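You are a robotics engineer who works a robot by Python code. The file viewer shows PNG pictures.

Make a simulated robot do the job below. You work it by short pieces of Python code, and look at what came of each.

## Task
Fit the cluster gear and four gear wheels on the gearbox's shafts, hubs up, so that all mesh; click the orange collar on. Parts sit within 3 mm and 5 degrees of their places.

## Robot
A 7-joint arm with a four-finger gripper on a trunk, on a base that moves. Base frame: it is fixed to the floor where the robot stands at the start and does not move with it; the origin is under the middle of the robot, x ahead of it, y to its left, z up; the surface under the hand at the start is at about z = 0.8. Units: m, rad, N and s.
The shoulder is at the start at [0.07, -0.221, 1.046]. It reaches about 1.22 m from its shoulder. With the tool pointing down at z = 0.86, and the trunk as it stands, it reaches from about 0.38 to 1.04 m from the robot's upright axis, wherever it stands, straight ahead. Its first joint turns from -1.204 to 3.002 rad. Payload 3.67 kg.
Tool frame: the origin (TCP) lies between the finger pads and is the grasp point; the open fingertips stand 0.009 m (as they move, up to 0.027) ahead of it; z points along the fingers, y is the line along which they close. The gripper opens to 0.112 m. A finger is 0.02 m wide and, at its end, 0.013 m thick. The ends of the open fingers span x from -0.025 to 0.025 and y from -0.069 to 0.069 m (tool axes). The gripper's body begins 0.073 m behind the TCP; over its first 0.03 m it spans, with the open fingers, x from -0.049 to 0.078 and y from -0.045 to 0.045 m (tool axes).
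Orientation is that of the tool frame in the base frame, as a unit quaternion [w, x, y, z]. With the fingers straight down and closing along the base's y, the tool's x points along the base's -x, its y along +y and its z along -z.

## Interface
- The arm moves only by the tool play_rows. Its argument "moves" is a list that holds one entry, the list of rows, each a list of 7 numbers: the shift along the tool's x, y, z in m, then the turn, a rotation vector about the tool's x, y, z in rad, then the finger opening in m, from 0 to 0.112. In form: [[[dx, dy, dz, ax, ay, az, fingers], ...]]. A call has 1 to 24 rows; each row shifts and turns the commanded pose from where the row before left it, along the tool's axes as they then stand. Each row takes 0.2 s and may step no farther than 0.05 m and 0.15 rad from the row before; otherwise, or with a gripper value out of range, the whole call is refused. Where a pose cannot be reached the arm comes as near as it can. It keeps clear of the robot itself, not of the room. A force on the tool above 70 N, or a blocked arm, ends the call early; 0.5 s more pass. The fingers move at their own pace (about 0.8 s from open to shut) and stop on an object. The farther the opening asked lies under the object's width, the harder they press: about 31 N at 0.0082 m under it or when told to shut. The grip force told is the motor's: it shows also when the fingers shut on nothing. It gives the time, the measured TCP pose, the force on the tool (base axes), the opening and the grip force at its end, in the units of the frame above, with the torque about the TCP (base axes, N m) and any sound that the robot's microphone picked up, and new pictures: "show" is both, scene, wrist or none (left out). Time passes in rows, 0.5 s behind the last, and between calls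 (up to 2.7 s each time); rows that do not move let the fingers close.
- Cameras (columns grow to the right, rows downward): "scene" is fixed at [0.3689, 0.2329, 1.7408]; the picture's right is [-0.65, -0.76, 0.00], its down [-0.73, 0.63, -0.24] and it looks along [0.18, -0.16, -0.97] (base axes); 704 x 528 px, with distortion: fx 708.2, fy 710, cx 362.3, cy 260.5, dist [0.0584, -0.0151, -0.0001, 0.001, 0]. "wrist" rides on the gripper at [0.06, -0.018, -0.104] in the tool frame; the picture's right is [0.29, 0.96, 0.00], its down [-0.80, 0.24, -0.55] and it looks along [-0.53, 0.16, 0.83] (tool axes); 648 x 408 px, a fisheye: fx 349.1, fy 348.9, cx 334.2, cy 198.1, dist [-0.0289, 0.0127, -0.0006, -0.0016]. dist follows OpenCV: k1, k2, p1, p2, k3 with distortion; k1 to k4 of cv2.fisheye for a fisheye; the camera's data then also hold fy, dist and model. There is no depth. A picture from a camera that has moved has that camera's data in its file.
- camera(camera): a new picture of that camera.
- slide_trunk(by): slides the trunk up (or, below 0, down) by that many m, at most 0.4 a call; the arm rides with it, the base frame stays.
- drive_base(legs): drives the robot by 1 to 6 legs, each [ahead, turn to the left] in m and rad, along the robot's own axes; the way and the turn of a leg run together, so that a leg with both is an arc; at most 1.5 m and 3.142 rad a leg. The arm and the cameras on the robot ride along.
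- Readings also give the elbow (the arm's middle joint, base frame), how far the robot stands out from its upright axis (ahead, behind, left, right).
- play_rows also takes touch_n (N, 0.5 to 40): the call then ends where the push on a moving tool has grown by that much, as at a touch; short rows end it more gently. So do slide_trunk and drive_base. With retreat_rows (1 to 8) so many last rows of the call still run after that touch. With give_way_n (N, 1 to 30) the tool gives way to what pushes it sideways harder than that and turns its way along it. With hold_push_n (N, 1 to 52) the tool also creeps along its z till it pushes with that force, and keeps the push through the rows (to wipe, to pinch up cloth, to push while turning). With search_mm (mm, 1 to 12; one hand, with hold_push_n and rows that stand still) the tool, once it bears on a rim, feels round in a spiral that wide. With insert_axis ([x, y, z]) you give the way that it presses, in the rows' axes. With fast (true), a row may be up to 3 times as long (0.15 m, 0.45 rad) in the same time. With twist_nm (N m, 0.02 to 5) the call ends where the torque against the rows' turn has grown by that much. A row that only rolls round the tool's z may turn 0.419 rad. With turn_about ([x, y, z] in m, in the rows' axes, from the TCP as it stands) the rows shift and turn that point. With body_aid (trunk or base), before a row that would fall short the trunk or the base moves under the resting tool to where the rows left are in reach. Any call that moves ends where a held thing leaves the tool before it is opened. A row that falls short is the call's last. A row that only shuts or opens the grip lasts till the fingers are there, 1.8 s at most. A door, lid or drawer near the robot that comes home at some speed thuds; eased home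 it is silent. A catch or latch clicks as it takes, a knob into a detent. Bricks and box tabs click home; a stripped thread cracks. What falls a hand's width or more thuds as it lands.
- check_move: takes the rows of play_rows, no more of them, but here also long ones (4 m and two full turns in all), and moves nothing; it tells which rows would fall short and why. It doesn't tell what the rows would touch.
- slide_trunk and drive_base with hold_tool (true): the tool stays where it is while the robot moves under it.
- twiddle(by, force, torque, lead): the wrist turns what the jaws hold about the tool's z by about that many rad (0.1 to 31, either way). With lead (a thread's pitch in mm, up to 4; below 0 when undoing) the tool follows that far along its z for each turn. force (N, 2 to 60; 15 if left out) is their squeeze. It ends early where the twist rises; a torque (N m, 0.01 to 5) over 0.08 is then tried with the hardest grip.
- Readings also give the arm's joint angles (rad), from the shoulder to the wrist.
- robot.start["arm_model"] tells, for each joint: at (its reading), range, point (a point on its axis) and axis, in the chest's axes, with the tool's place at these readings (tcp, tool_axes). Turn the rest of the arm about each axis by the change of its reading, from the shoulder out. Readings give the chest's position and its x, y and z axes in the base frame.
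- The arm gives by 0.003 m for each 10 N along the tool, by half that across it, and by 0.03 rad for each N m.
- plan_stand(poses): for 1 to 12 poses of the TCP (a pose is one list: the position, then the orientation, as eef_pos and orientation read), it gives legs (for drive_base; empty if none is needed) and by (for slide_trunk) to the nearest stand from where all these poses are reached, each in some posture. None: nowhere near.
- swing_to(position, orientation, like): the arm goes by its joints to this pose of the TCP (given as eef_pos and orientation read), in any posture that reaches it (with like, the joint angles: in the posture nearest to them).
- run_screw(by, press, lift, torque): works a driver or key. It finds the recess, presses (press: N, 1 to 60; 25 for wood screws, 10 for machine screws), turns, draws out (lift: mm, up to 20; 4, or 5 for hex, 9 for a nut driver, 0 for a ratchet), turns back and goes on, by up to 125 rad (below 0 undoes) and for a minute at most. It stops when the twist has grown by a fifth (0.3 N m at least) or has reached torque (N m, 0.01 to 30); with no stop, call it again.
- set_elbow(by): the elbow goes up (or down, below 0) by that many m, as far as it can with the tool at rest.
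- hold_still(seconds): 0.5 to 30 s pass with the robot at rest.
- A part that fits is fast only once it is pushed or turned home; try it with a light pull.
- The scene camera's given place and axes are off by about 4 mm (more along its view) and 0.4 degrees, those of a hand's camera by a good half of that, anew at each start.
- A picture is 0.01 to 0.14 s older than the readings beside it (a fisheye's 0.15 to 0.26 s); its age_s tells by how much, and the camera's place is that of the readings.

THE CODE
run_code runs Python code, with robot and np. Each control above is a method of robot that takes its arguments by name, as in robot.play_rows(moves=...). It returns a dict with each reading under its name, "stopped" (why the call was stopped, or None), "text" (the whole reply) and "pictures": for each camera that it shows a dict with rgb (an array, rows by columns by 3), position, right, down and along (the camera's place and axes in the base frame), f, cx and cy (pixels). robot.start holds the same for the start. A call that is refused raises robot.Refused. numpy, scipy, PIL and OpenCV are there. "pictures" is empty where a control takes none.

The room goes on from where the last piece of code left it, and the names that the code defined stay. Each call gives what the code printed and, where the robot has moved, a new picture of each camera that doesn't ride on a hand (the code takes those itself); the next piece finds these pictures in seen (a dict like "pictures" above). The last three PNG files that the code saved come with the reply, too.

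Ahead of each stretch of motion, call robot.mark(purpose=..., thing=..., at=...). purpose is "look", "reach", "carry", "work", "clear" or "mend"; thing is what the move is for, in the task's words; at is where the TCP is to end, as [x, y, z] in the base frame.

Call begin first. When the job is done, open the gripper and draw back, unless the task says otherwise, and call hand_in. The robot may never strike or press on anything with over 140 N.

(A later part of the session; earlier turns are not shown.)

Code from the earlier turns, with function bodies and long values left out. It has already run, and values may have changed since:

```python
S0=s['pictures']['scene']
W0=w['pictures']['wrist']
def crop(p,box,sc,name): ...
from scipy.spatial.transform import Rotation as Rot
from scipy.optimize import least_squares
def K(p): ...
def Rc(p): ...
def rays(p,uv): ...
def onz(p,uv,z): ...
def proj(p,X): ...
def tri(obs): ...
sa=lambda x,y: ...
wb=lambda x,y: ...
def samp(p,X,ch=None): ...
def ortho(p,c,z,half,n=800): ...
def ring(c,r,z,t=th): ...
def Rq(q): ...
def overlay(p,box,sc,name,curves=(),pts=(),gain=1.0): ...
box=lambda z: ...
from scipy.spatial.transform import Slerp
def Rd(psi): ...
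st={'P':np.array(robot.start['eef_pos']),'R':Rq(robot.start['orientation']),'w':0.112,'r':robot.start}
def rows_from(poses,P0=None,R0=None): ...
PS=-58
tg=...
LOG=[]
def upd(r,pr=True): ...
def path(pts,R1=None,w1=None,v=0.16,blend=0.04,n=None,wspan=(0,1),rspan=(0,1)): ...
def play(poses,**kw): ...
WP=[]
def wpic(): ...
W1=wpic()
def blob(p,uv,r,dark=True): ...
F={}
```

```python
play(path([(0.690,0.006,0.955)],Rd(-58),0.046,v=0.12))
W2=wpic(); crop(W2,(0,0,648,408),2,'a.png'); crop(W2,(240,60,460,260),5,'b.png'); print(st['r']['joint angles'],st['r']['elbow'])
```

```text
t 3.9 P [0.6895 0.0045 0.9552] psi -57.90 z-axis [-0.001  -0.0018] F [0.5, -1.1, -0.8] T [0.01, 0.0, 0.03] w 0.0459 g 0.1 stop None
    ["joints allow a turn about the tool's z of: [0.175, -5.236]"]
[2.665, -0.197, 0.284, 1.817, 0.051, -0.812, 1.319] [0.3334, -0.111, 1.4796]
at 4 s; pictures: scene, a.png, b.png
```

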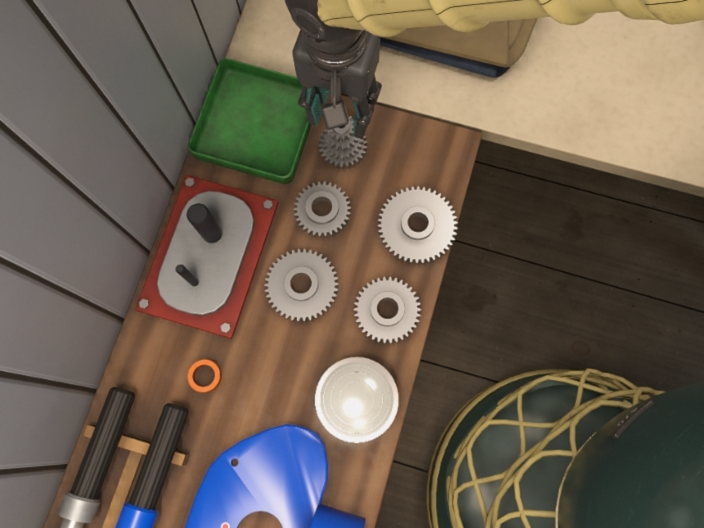

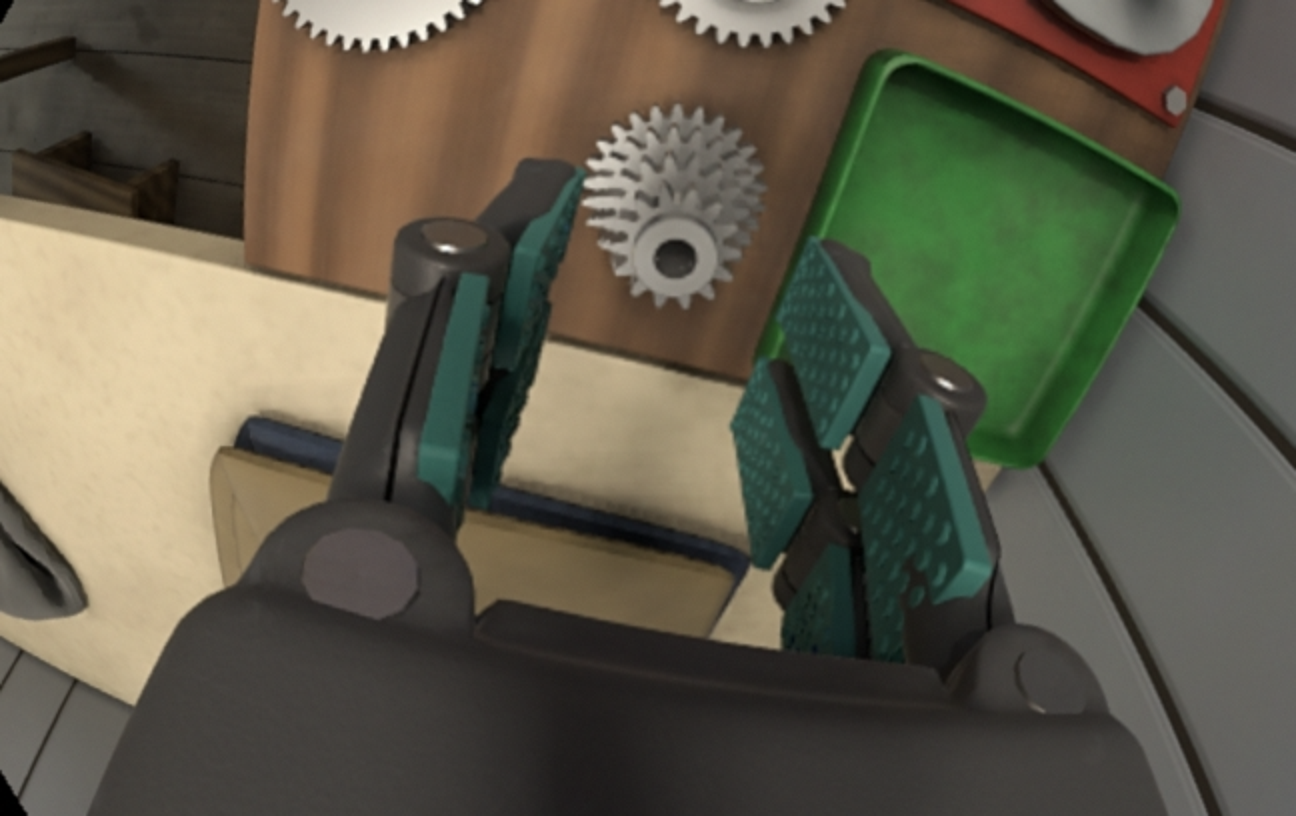

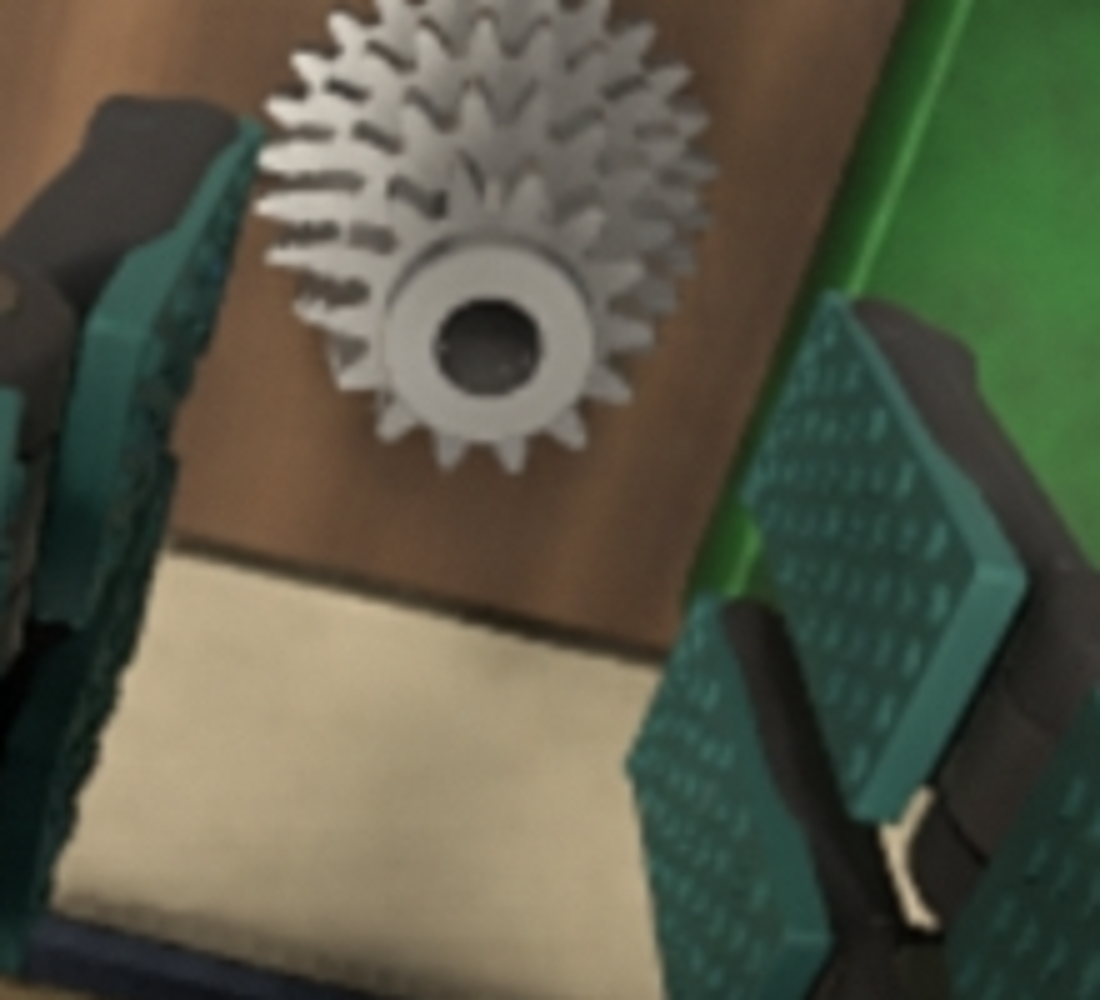

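```python
F['cl'].append((W2,blob(W2,wb(676,258),15))); F['b1'].append((W2,blob(W2,wb(1176,100),9)))
w5=lambda x,y:(240+(x+.5)/5-.5,60+(y+.5)/5-.5)
FT=[(0,0.112,-1,[wb(394,155),wb(383,255),wb(377,300),wb(373,384)]),(0,0.112,1,[wb(978,323),wb(933,399),wb(908,439),wb(870,505)]),
(1,0.0695,-1,[wb(525,162),None,wb(495,295),wb(487,371)]),(1,0.0695,1,[wb(866,262),wb(829,339),wb(811,381),wb(778,445)]),
(2,0.046,-1,[w5(264,126),w5(208,350),w5(178,458),None]),(2,0.046,1,[w5(826,293),w5(741,497),w5(697,598),w5(626,765)])]
def orth(M): u,_,v=np.linalg.svd(M); return u@v
Mt=np.mean([p['R'].T@(p['position']-p['P']) for p in WP],0); MR=orth(np.mean([p['R'].T@Rc(p) for p in WP],0))
print(Mt,[p['R'].T@(p['position']-p['P']) for p in WP])
def mkcam(p,pos,R):
    q=dict(p); q['position']=pos; q['right'],q['down'],q['along']=R.T; return q
def corr(p,x=None):
    x=CAL if x is None else x
    e=x[:6] if p['model']=='fisheye' else x[6:12]; R=orth(Rc(p))
    return mkcam(p,p['position']+R@e[:3],R@Rot.from_rotvec(e[3:]).as_matrix())
TC=mkcam(W0,Mt,MR)
def BA(F,verbose=True,extra=None):
    keys=list(F); X0=np.concatenate([tri(F[k])[0] for k in keys])
    def res(x,show=False):
        r=[x[:3]/.0015,x[3:6]/.003,x[6:9]/np.array([.003,.003,.006]),x[9:12]/.006]
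        pts={k:x[20+3*i:23+3*i] for i,k in enumerate(keys)}
        for k in keys:
            e=[proj(corr(p,x),pts[k])[0]-uv for p,uv in F[k]]; r+= [a/0.3 for a in e]
            if show: print(k,pts[k],np.round(np.ravel(e),1))
        tc=corr(TC,x)
        for i,w,sg,uvs in FT:
            for xx,uv in zip([x[12],x[13],-x[13],-x[12]],uvs):
                if uv is not None: r.append((proj(tc,[xx,sg*x[14+i]/2,x[17+i]])[0]-uv)/0.8)
        r.append((x[14:17]-[.112,.0695,.046])/.001)
        zb=np.array([pts[k][2] for k in('b1','b2','b3','b4')]); r.append((zb-zb.mean())/.0002); r.append([(pts['g1'][2]-pts['g3'][2])/.0002])
        if extra: r.append(extra(pts))
        return np.concatenate(r)
    o=least_squares(res,np.r_[np.zeros(12),.025,.005,.112,.07,.046,.009,.02,.025,X0],x_scale=1e-3,loss='soft_l1')
    res(o.x,verbose); sd=np.sqrt(np.diag(np.linalg.inv(o.jac.T@o.jac)))
    print('cal',o.x[:12],'\nsd',sd[:12],'\nfing',o.x[12:20],'cost',o.cost)
    return o.x[:12],{k:o.x[20+3*i:23+3*i] for i,k in enumerate(keys)}
CAL,PT=BA(F)
```

```text
[ 0.0607 -0.0179 -0.1032] [array([ 0.06  , -0.0184, -0.1037]), array([ 0.0607, -0.0177, -0.1035]), array([ 0.0615, -0.0176, -0.1025])]
cl [0.6994 0.0002 0.873 ] [ 0.1 -0.4 -0.3 -0.3 -0.   0.1  0.4  0.4]
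b1 [0.7918 0.1978 0.8115] [ 0.2  0.1 -0.1 -0.   0.1  0.1 -0.   0.1]
b2 [0.6971 0.1358 0.8115] [ 0.1 -0.  -0.   0.   0.  -0.1]
thick [0.7105 0.2193 0.9071] [-0.1  0.1 -0.  -0.3 -0.2 -0.1]
b3 [0.6003 0.2839 0.8115] [0. 0. 0. 0.]
b4 [0.6953 0.3459 0.8115] [0.  0.2 0.1 0. ]
g1 [0.6453 0.0827 0.8169] [-0. -0. -0. -0.]
g3 [0.5812 0.1716 0.8169] [-0. -0. -0. -0.]
cal [ 0.0004 -0.0011 -0.001   0.0013  0.0018 -0.0011 -0.0051 -0.0003  0.0069 -0.0015 -0.0057 -0.0055] 
sd [0.0003 0.0012 0.0016 0.0013 0.0017 0.0015 0.0046 0.0025 0.0036 0.0027 0.0049 0.0025] 
fing [0.0243 0.0052 0.1116 0.0694 0.0461 0.0095 0.0236 0.0267] cost 18.645147176830683
at 4 s; pictures: none, as the robot has not moved
```

```python
c2=corr(W2); c1=corr(W1); cs=corr(S0); C=PT['cl']
s12=lambda x,y:(305+(x+.5)/12-.5,100+(y+.5)/12-.5); w9=lambda x,y:(270+(x+.5)/9-.5,40+(y+.5)/9-.5)
def fit_tips(obs,N,C,z0,freeR=False):
    def res(x):
        r=[]
        for p,uvs in obs:
            X=onz(p,uvs,x[0]); r.append(np.hypot(*(X[:,:2]-C[:2]).T)-(x[1] if freeR else (N+2)*.00125))
        return np.concatenate(r)*1e3
    o=least_squares(res,[z0,(N+2)*.00125]); ph=[]
    for p,uvs in obs:
        X=onz(p,uvs,o.x[0]); a=np.arctan2(X[:,1]-C[1],X[:,0]-C[0]); ph.append(np.degrees(np.angle(np.exp(1j*N*a).mean()))/N)
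    print(N,o.x,np.round(o.fun,1),ph)
fit_tips([(c2,[w5(*u) for u in[(340,385),(380,437),(446,470),(516,472),(583,447),(630,398),(654,334),(643,270),(603,212),(537,178)]]),(c1,[w9(*u) for u in [(485,403),(577,430),(465,797),(373,776),(301,716),(557,783),(630,731)]]),(cs,[s12(*u) for u in [(413,153),(489,158),(558,195),(340,178),(388,478),(465,483),(538,455)]])],14,C,.86,True)
fit_tips([(c1,[w9(*u) for u in [(498,143),(421,146),(346,170),(280,213),(229,267),(196,336),(176,406),(578,153),(650,180),(712,226),(762,282)]]),(cs,[s12(*u) for u in [(438,806),(508,798),(578,778),(640,742),(692,694),(730,633),(747,568),(160,545),(198,672)]])],26,C,.81,True)
overlay(c2,(280,45,400,165),8,'a.png',[ring(C,.012,C[2]),ring(C,.02,.865),ring(C,.025,.847),ring(C,.03,.829),ring(C,.035,.811)])
crop(W2,(280,45,400,165),8,'b.png')
```

```text
14 [0.8661 0.0196] [-0.2  0.1  0.1 -0.  -0.1 -0.4 -0.2 -0.4 -0.3 -0.4 -0.3 -0.3  0.2  0.4  0.1  0.4  0.1 -0.1 -0.  -0.1  0.   0.3  0.5  0.4] [np.float64(-5.643170354681132), np.float64(-4.789145283826182), np.float64(-5.909212488711613)]
26 [0.8081 0.0343] [-0.8 -0.4 -0.2 -0.1  0.  -0.2  0.3 -0.6 -0.2 -0.2  0.2  0.2 -0.1  0.1  0.2  0.5  0.6  0.4  0.   0.3] [np.float64(-1.4108715053985381), np.float64(-1.2645958017837045)]
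at 4 s; pictures: a.png, b.png
```

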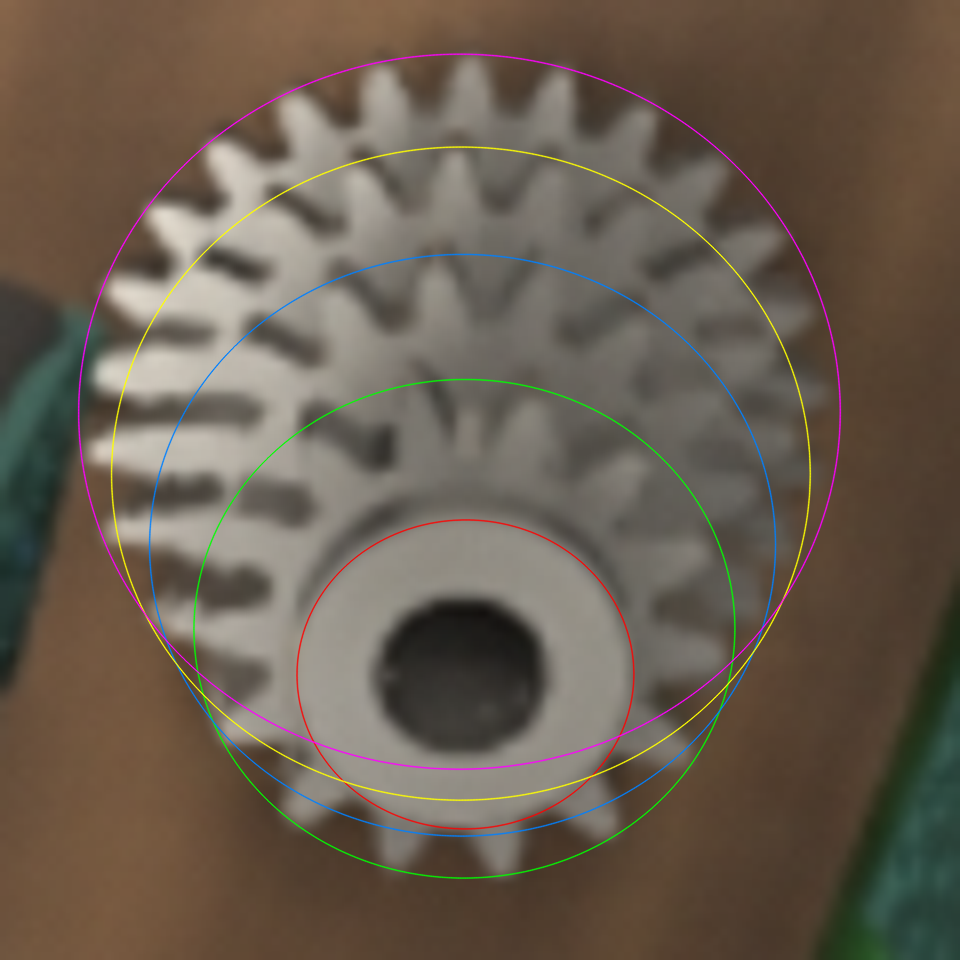

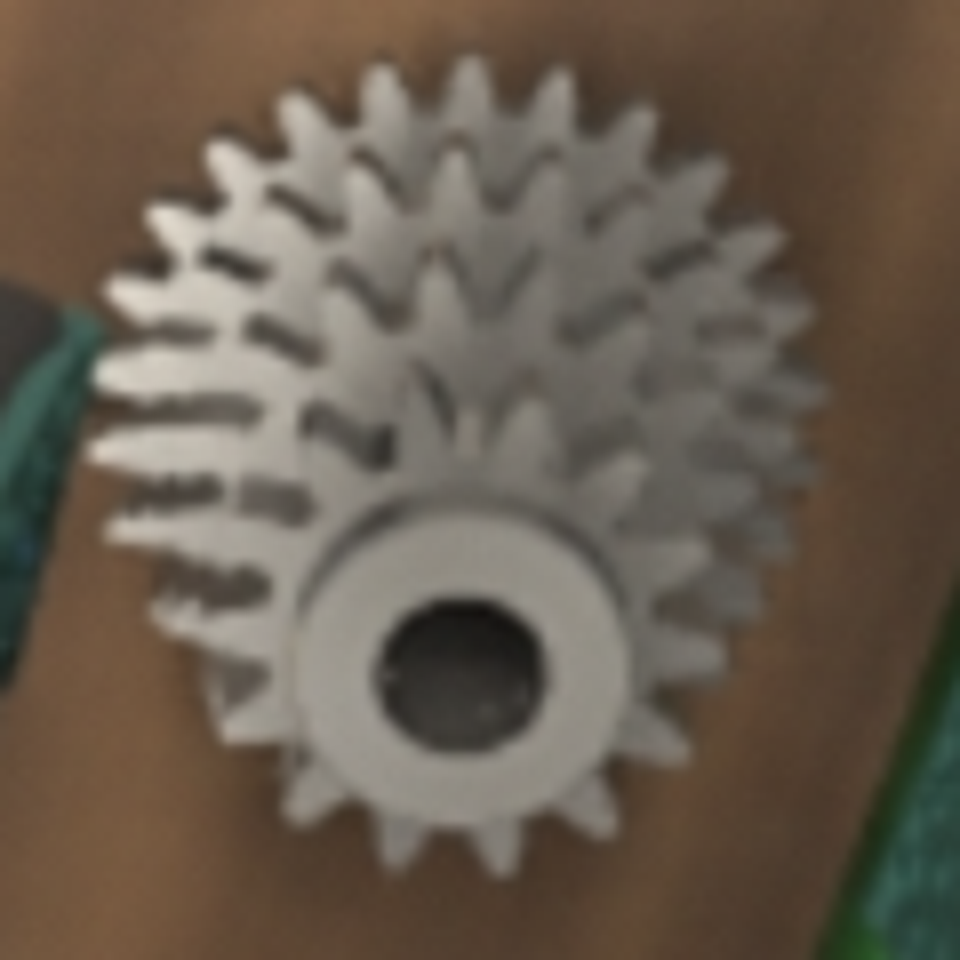

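```python
Mt=W0['R'].T@(W0['position']-W0['P']); MR=orth(W0['R'].T@Rc(W0))
def tcp_from(p):
    R=orth(Rc(p))@MR.T; return p['position']-R@Mt,R
r=robot.camera(camera='wrist'); p=r['pictures']['wrist']; print(r['text'],r['taken'])
for q in (W1,W2,p):
    P,R=tcp_from(q); print(P,R[:2,2],np.degrees(np.arctan2(-R[1,0],-R[0,0])))
print(blob(W2,wb(676,258),15),blob(p,wb(676,258),15),blob(W2,wb(1176,100),9),blob(p,wb(1176,100),9))
```

```text
taken 
[0.6792 0.0224 1.0398] [-0.0032 -0.0005] -44.11044132785402
[0.6894 0.0062 0.954 ] [ 0.0003 -0.0003] -58.057995474008855
[0.6894 0.0062 0.954 ] [ 0.0003 -0.0003] -58.057995474008855
[337.2815 128.8605] [337.2811 128.8634] [587.8394  50.0346] [587.8519  50.0292]
at 4 s; pictures: none, as the robot has not moved
```

```python
def wpic(pr=True):
    p=robot.camera(camera='wrist')['pictures']['wrist']; p['P'],p['R']=tcp_from(p); p['Pm']=st['Pm'].copy(); p['Pc']=st['P'].copy(); WP.append(p)
    R=p['R']; p['psi']=np.degrees(np.arctan2(-R[1,0],-R[0,0]))
    if pr: print('pic',len(WP)-1,'TCP',p['P'],'cmd',st['P'],'z-axis',R[:2,2],'psi %.2f'%p['psi'])
    return p
robot.mark(purpose='reach',thing='cluster gear',at=[0.6994,0.0002,0.879])
play(path([(0.6996,0.0002,0.915),(0.6996,0.0002,0.880)],Rd(-44.2),0.050,v=0.07,blend=0.015,wspan=(0,.5),rspan=(0,.7)))
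W3=wpic(); crop(W3,(200,80,480,330),4,'a.png')
```

```text
t 6.0 P [0.6999 0.0011 0.8795] psi -44.05 z-axis [-0.0026 -0.0011] F [-0.1, -0.9, -0.7] T [-0.06, 0.0, 0.04] w 0.0486 g 0.0 stop None
    ["joints allow a turn about the tool's z of: [0.349, -5.061]"]
pic 3 TCP [0.699  0.0011 0.8798] cmd [0.6996 0.0002 0.88  ] z-axis [-0.004   0.0005] psi -44.19
at 6 s; pictures: scene, a.png
```

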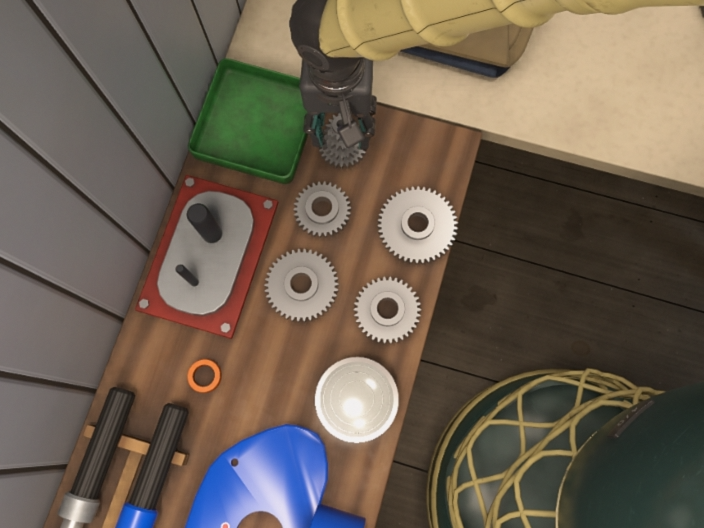

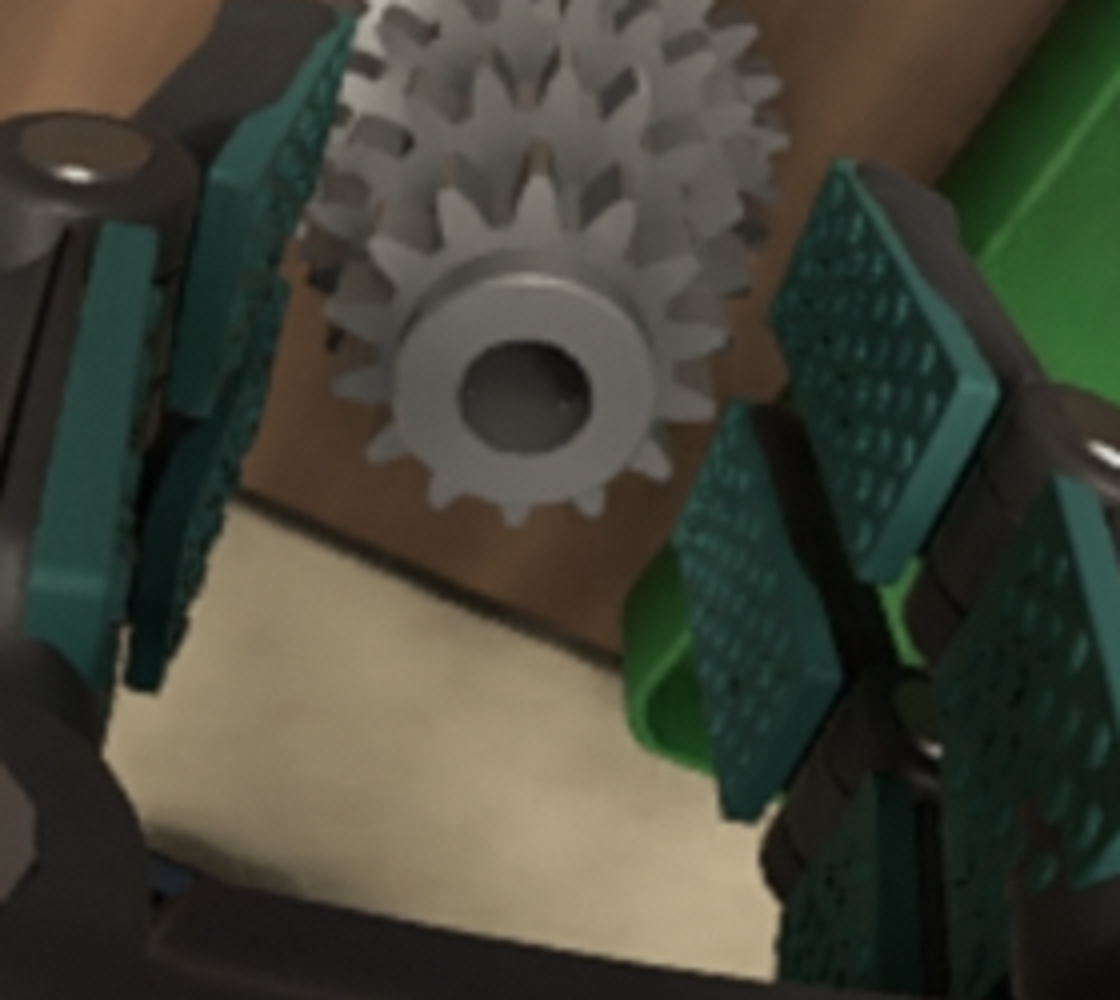

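```python
def edge_pts(p,c,r,z,sign,span=0.0015,t=None,ch=(.33,.33,.33),mins=4):
    t=np.linspace(0,2*np.pi,72,endpoint=False) if t is None else t
    rr=np.linspace(r-span,r+span,61); X=np.stack([c[0]+np.outer(np.cos(t),rr),c[1]+np.outer(np.sin(t),rr),np.full((len(t),61),z)],-1)
    from scipy.ndimage import gaussian_filter1d
    v=samp(p,X)@np.array(ch); g=gaussian_filter1d(v,2,axis=1,order=1); g=np.abs(g) if sign==0 else g*sign
    i=np.argmax(g,1); ok=(i>3)&(i<57)&(np.ptp(v,axis=1)>mins)
    return proj(p,X[np.arange(len(t)),i][ok])
def circ(p,uv,z):
    X=onz(p,uv,z)[:,:2]; o=least_squares(lambda x:(np.hypot(*(X-x[:2]).T)-x[2])*1e4,[*X.mean(0),.01],loss='cauchy',x_scale=1e-3); return np.r_[o.x[:2],z],o.x[2],np.median(np.abs(o.fun))/10
def fitc(p,c,r,z,sign,span=.0015,**k):
    for it in range(3): c,r,e=circ(p,edge_pts(p,c,r,z,sign,span,**k),z)
    return c,r,e
F['cl']=[]
for p in (W0,W1,W2,W3,S0):
    c,r,e=fitc(corr(p),PT['cl'],.006,.873,1,.0025); print(c,r,e); F['cl'].append((p,proj(corr(p),c)[0]))
CAL,PT=BA(F)
c,r,e=fitc(corr(W3),PT['cl'],.006,PT['cl'][2],1); print('in tool',W3['R'].T@(c-W3['P']),r)
w4=lambda x,y:(200+(x+.5)/4-.5,80+(y+.5)/4-.5)
fit_tips([(corr(W3),[w4(*u) for u in [(539,173),(449,185),(372,236),(329,307),(333,386),(368,456),(436,507),(514,525),(598,513),(668,474),(714,412),(726,338),(698,262),(628,202)]])],14,c,.865,True)
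```

```text
[0.7    0.0001 0.873 ] 0.005805858135949426 0.16929510629085404
[0.6999 0.     0.873 ] 0.005987061083560467 0.08846002814027727
[0.6993 0.     0.873 ] 0.006093208383123384 0.08387415464429504
[ 0.6994 -0.0004  0.873 ] 0.0061746104450325304 0.07006177273860027
[0.6995 0.     0.873 ] 0.005993425829048091 0.08051327395663813
cl [ 0.6997 -0.0005  0.8726] [-0.  -0.4 -0.4 -0.1  0.   0.7  0.2 -0.1  0.   0. ]
b1 [0.7916 0.1971 0.812 ] [ 0.3 -0.  -0.1  0.   0.1  0.1  0.   0.2]
b2 [0.697  0.1352 0.812 ] [ 0.2 -0.1 -0.1  0.1 -0.  -0. ]
thick [0.7105 0.2187 0.9075] [-0.2  0.1 -0.  -0.2 -0.2 -0.1]
b3 [0.6006 0.2832 0.812 ] [ 0.  0.  0. -0.]
b4 [0.6954 0.345  0.812 ] [0.1 0.1 0.1 0. ]
g1 [0.6453 0.0822 0.8173] [-0. -0. -0. -0.]
g3 [0.5815 0.171  0.8173] [-0. -0. -0. -0.]
cal [ 0.0006 -0.0009 -0.0009  0.0017  0.0001 -0.0011 -0.006  -0.0006  0.0081 -0.0013 -0.0046 -0.005 ] 
sd [0.0002 0.0011 0.0016 0.0013 0.0013 0.0015 0.0046 0.0025 0.0033 0.0027 0.0049 0.0023] 
fing [0.0243 0.0051 0.1113 0.0693 0.046  0.0093 0.0233 0.0264] cost 19.312902182746733
in tool [-0.0016 -0.0006  0.0071] 0.006198247116049543
14 [0.8654 0.0194] [ 0.1  0.1  0.   0.2 -0.3 -0.1  0.1  0.  -0.1  0.   0.1  0.1 -0.1 -0.3] [np.float64(-5.792725042736203)]
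at 6 s; pictures: none, as the robot has not moved
```

```python
def grip(w,n=1):
    return play([(st['P'],st['R'],w)]*n)
grip(0.026,2)
W4=wpic(); crop(W4,(200,40,480,290),4,'a.png')
def toolcam(p): return corr(mkcam(p,Mt,MR))
print(fitc(toolcam(W4),[-.0016,0],.0062,.0071,1))
```

```text
t 6.7 P [0.7    0.001  0.8794] psi -44.05 z-axis [-0.0026 -0.0011] F [0.5, 0.8, -0.2] T [0.12, -0.05, -0.06] w 0.0357 g 29.5 stop None
    ['mean force: [-0.2, -0.25, -0.3]', "joints allow a turn about the tool's z of: [0.349, -5.061]"]
pic 4 TCP [0.6992 0.001  0.8797] cmd [0.6996 0.0002 0.88  ] z-axis [-0.0036  0.0007] psi -44.19
(array([-0.0014, -0.0007,  0.0071]), np.float64(0.006154550601702716), np.float64(0.04995888326007632))
at 7 s; pictures: scene, a.png
```

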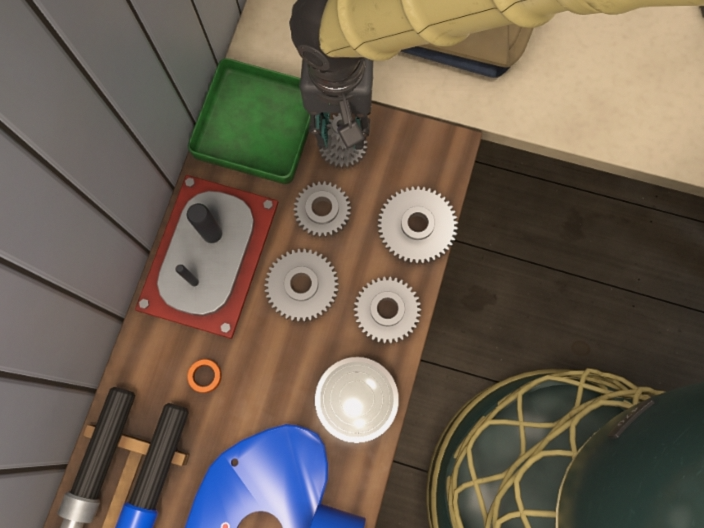

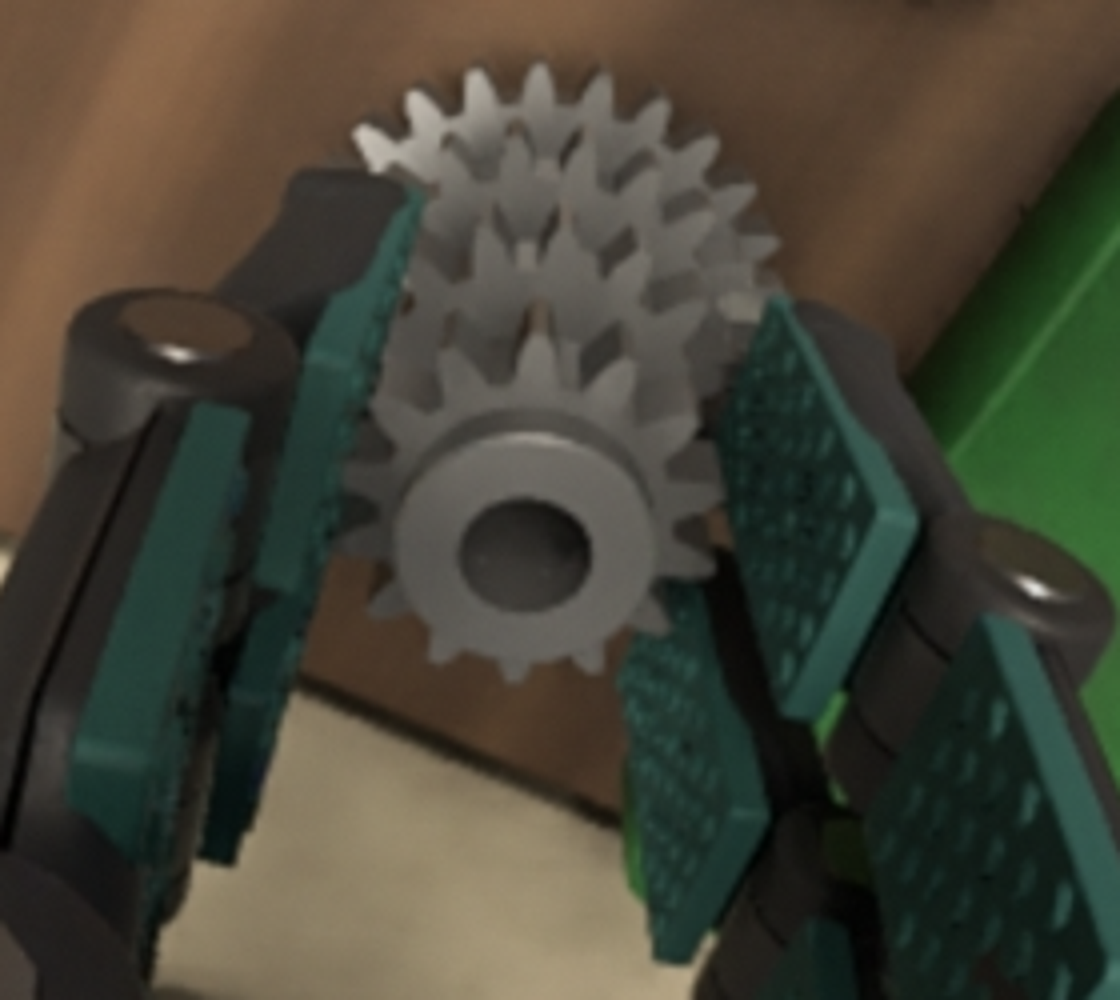

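```python
F['thin']=[(W0,np.array([330+816/6-.5,40+558/6-.5])),(S0,np.array(sa(208,626)))]
TH=tri([(corr(p),u) for p,u in F['thin']]); print(TH)
robot.mark(purpose='carry',thing='cluster gear',at=[0.672,0.277,0.895])
play(path([(0.6996,0.0002,1.005),(0.668,0.215,1.005)],v=0.16,blend=0.07))
W5=wpic(); crop(W5,(0,0,648,408),2,'a.png'); crop(W5,(370,0,480,100),9,'b.png')
print(fitc(toolcam(W5),[-.0016,0],.0062,.0071,1));print(st['r']['joint angles'],st['r']['elbow'])
```

```text
(array([0.6727, 0.2772, 0.8963]), [array([ 0. , -0.1]), array([-0.1, -0. ])])
t 9.8 P [0.668  0.2154 1.0036] psi -44.05 z-axis [0. 0.] F [-0.1, 0.4, -6.1] T [0.04, 0.02, 0.0] w 0.0357 g 29.0 stop None
    ["joints allow a turn about the tool's z of: [0.0, -5.236]"]
pic 5 TCP [0.6678 0.216  1.004 ] cmd [0.668 0.215 1.005] z-axis [0.0005 0.0025] psi -44.05
(array([-0.0014, -0.0007,  0.0071]), np.float64(0.006164317858864704), np.float64(0.050405080497848295))
[2.574, -0.229, 0.663, 1.564, -0.216, -1.007, 1.562] [0.3647, -0.0835, 1.454]
at 10 s; pictures: scene, a.png, b.png
```

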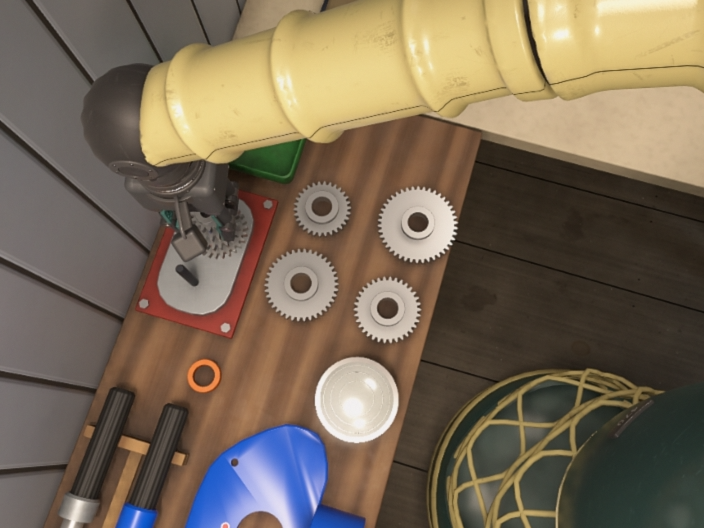

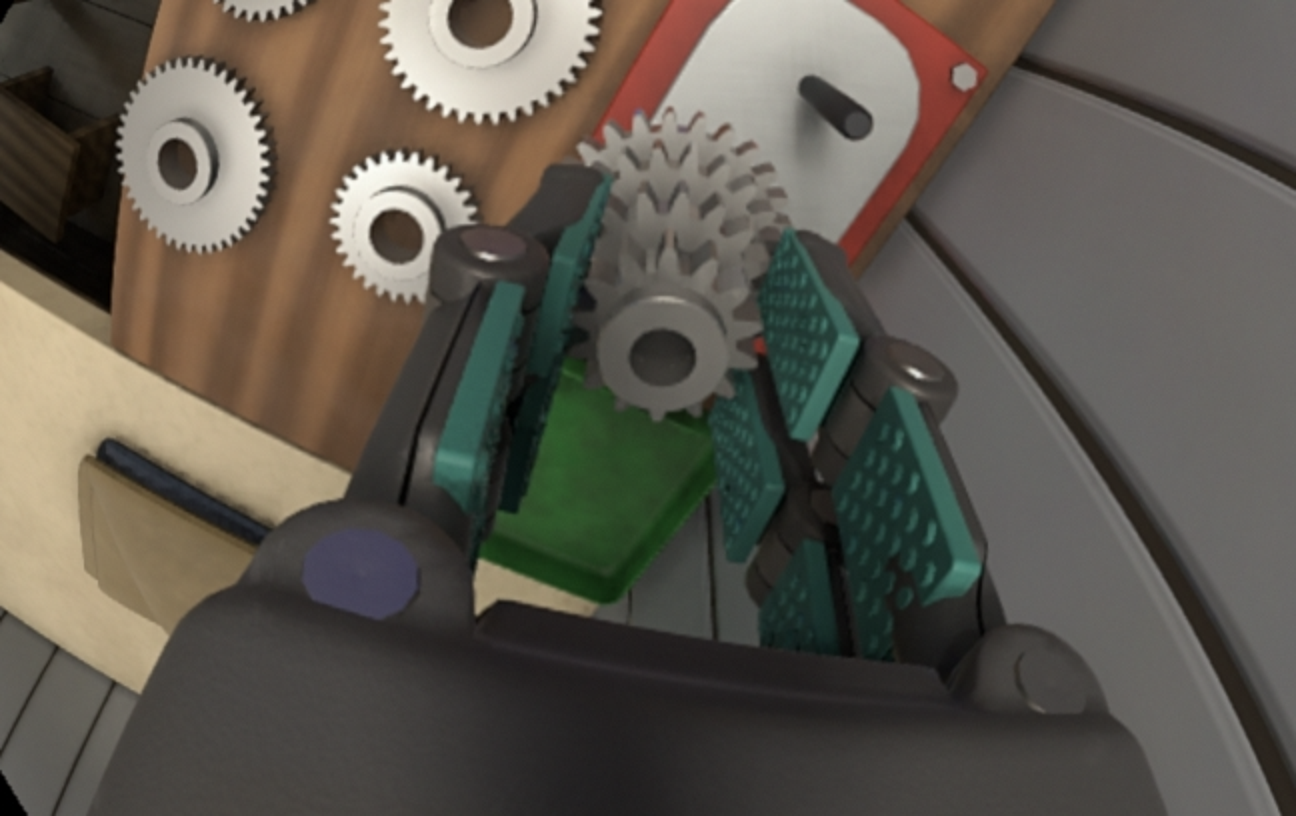

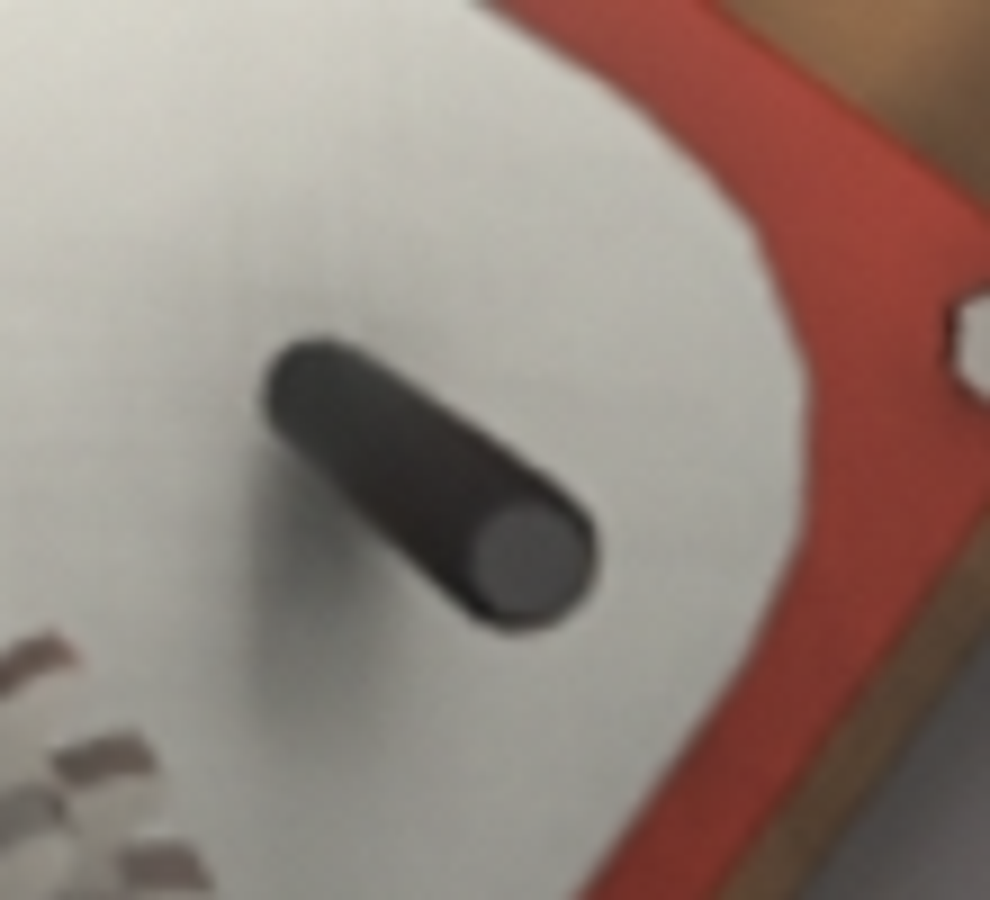

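```python
for a in (0.3,0.8,1.3,1.8): print(a,robot.check_move(moves=[[[0,0,0,0,0,a,0.026]]])['text'])
S5=seen['scene']
F['thin'].append((W5,np.array([370+531/9-.5,560/9-.5])))
F['b4'].append((W5,blob(W5,wb(964,76),9.5)))
for k in ('g1','g3'):
    L=[]
    for p in (W0,S0,W5):
        c,r,e=fitc(corr(p),PT[k],.0135,PT[k][2],1,.004); print(k,c,r,e); L.append((p,proj(corr(p),c)[0]))
    F[k]=L
F['g4']=[]
for p,uv in ((S0,sa(1043,461)),(W5,wb(177,163))):
    c,r,e=fitc(corr(p),onz(corr(p),uv,.8173),.0135,.8173,1,.004); print('g4',c,r,e); F['g4'].append((p,proj(corr(p),c)[0]))
ex=lambda P:[(P['g4'][2]-P['g1'][2])/.0002,(np.linalg.norm((P['thin']-P['thick'])[:2])-.0702)/.0004]
CAL,PT=BA(F,extra=ex)
c5=corr(W5);T=PT['thin']
overlay(c5,(370,0,480,100),9,'b.png',[ring(T,.0044,T[2]),ring(T,.0056,.814),ring(T,.0056,.818)])
overlay(corr(S5),(40,20,300,300),3.5,'a.png',[ring(W5['P'],.04,W5['P'][2]+.2215),ring(W5['P'],.06,W5['P'][2]+.2215)])
```

```text
0.3 every row is in reach
0.8 every row is in reach
1.3 every row is in reach
1.8 would fall short: row 1 (row 1: the arm would meet the robot's body; short by 0.0 m and 0.349 rad; another posture of the arm reaches the last pose; with body_aid the robot looks for a place from which the rows are in reach)
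g1 [0.6454 0.0822 0.8173] 0.01384144217269397 0.16878200712971533
g1 [0.6454 0.0821 0.8173] 0.013977904844107469 0.11727214265074264
g1 [0.645  0.0856 0.8173] 0.01375123357134915 0.13091920095150994
g3 [0.5815 0.1711 0.8173] 0.01379188100324654 0.16893806103639686
g3 [0.5815 0.171  0.8173] 0.014009956767258901 0.12404990055726872
g3 [0.5811 0.1739 0.8173] 0.014039962931403877 0.11356013218161673
g4 [ 0.5437 -0.0025  0.8173] 0.013945335919401947 0.06678522602112692
g4 [0.5441 0.0015 0.8173] 0.013835975405750794 0.004525229723542287
cl [ 0.6999 -0.0004  0.8726] [-0.4 -0.7 -0.5 -0.4  0.1  0.4  0.5 -0.1  0.2 -0.2]
b1 [0.794  0.1995 0.8075] [ 0.5  0.2  0.1  0.   0.1  0.2 -0.3  0.1]
b2 [0.6983 0.1365 0.8075] [ 0.2 -0.2 -0.   0.1  0.1 -0.1]
thick [0.7116 0.2207 0.9044] [ 0.1  0.1 -0.1 -0.2 -0.1 -0.1]
b3 [0.6006 0.286  0.8075] [ 0.3 -0.   0.  -0.2]
b4 [0.6962 0.3493 0.8075] [ 0.7  0.2  0.   0.3 -0.2  0.2]
g1 [0.6464 0.0827 0.8117] [-0.1 -0.2 -0.1  0.1  0.   0.1]
g3 [0.5813 0.1725 0.8117] [-0.  -0.4  0.   0.1  0.2  0.2]
thin [0.6738 0.2801 0.8918] [ 0.  -0.1 -0.  -0.1 -0.   0.1]
g4 [ 0.5437 -0.0033  0.8116] [-0.2  0.  -0.2  0. ]
cal [ 0.0004 -0.0009 -0.0005  0.0011  0.0022 -0.0021 -0.0024 -0.0005  0.0004 -0.003  -0.0082 -0.0066] 
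sd [0.0002 0.001  0.0014 0.0011 0.0012 0.0011 0.0032 0.0025 0.0022 0.0026 0.0034 0.0018] 
fing [0.0242 0.0051 0.1109 0.0691 0.0459 0.0091 0.0231 0.0261] cost 28.232265984038722
at 10 s; pictures: scene, b.png, a.png
```

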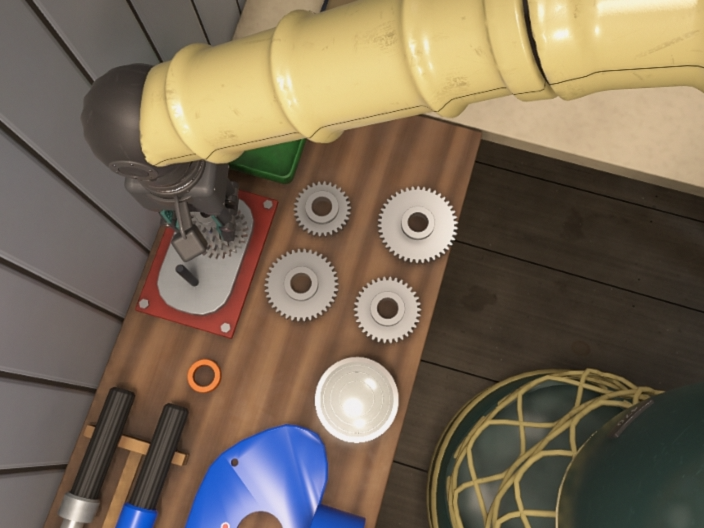

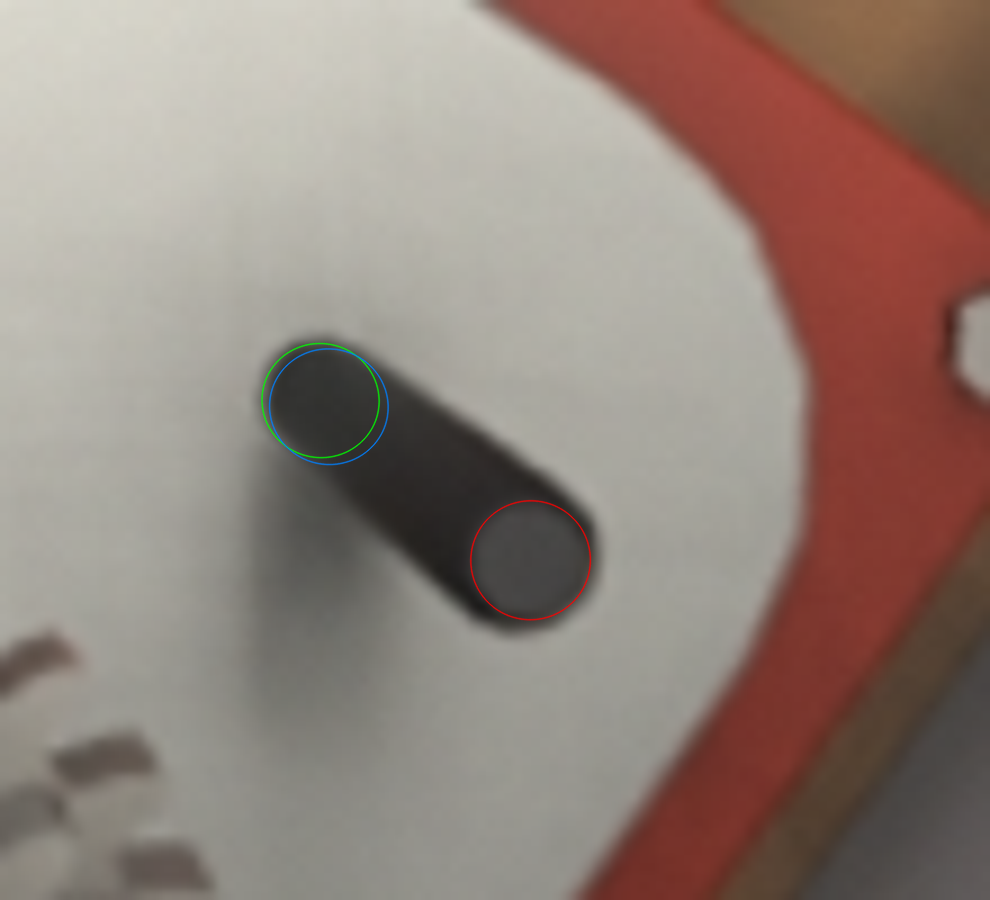

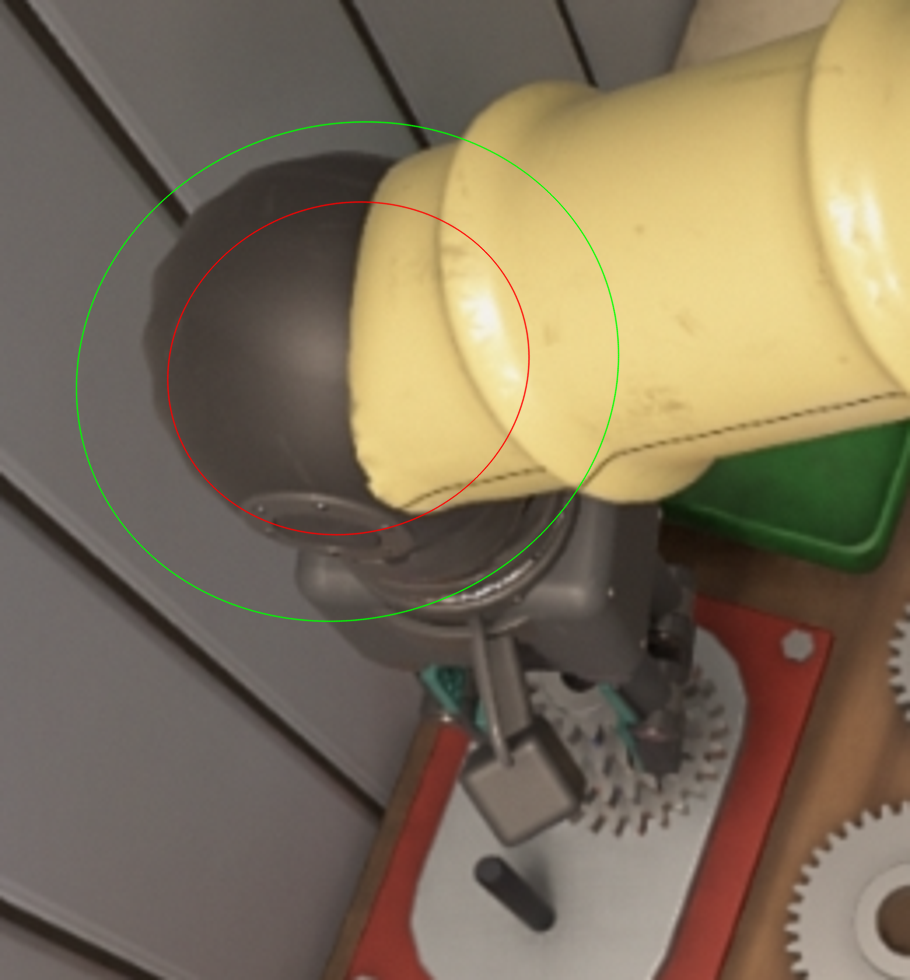

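```python
off=np.array([-.0016,-.0005,0.085])
tgt=np.array([0.6735,0.2795,0])-Rd(-44.2)@off; tgt[2]=0.993; print(tgt)
play(path([(tgt[0],tgt[1],1.005),tgt],v=0.08,blend=0.02))
W6=wpic(); crop(W6,(0,0,648,408),2,'a.png');print(st['r']['joint angles'],st['r']['elbow'])
```

```text
[0.6727 0.281  0.993 ]
t 12.2 P [0.6716 0.2809 0.9933] psi -44.05 z-axis [0. 0.] F [0.1, 0.3, -5.2] T [0.0, 0.02, 0.0] w 0.0357 g 29.2 stop None
    ["joints allow a turn about the tool's z of: [0.0, -5.236]"]
pic 6 TCP [0.671  0.2796 0.9916] cmd [0.6727 0.281  0.993 ] z-axis [0.0006 0.0015] psi -44.10
[2.443, -0.237, 0.806, 1.438, -0.396, -1.08, 1.737] [0.4107, -0.0693, 1.411]
at 12 s; pictures: scene, a.png
```

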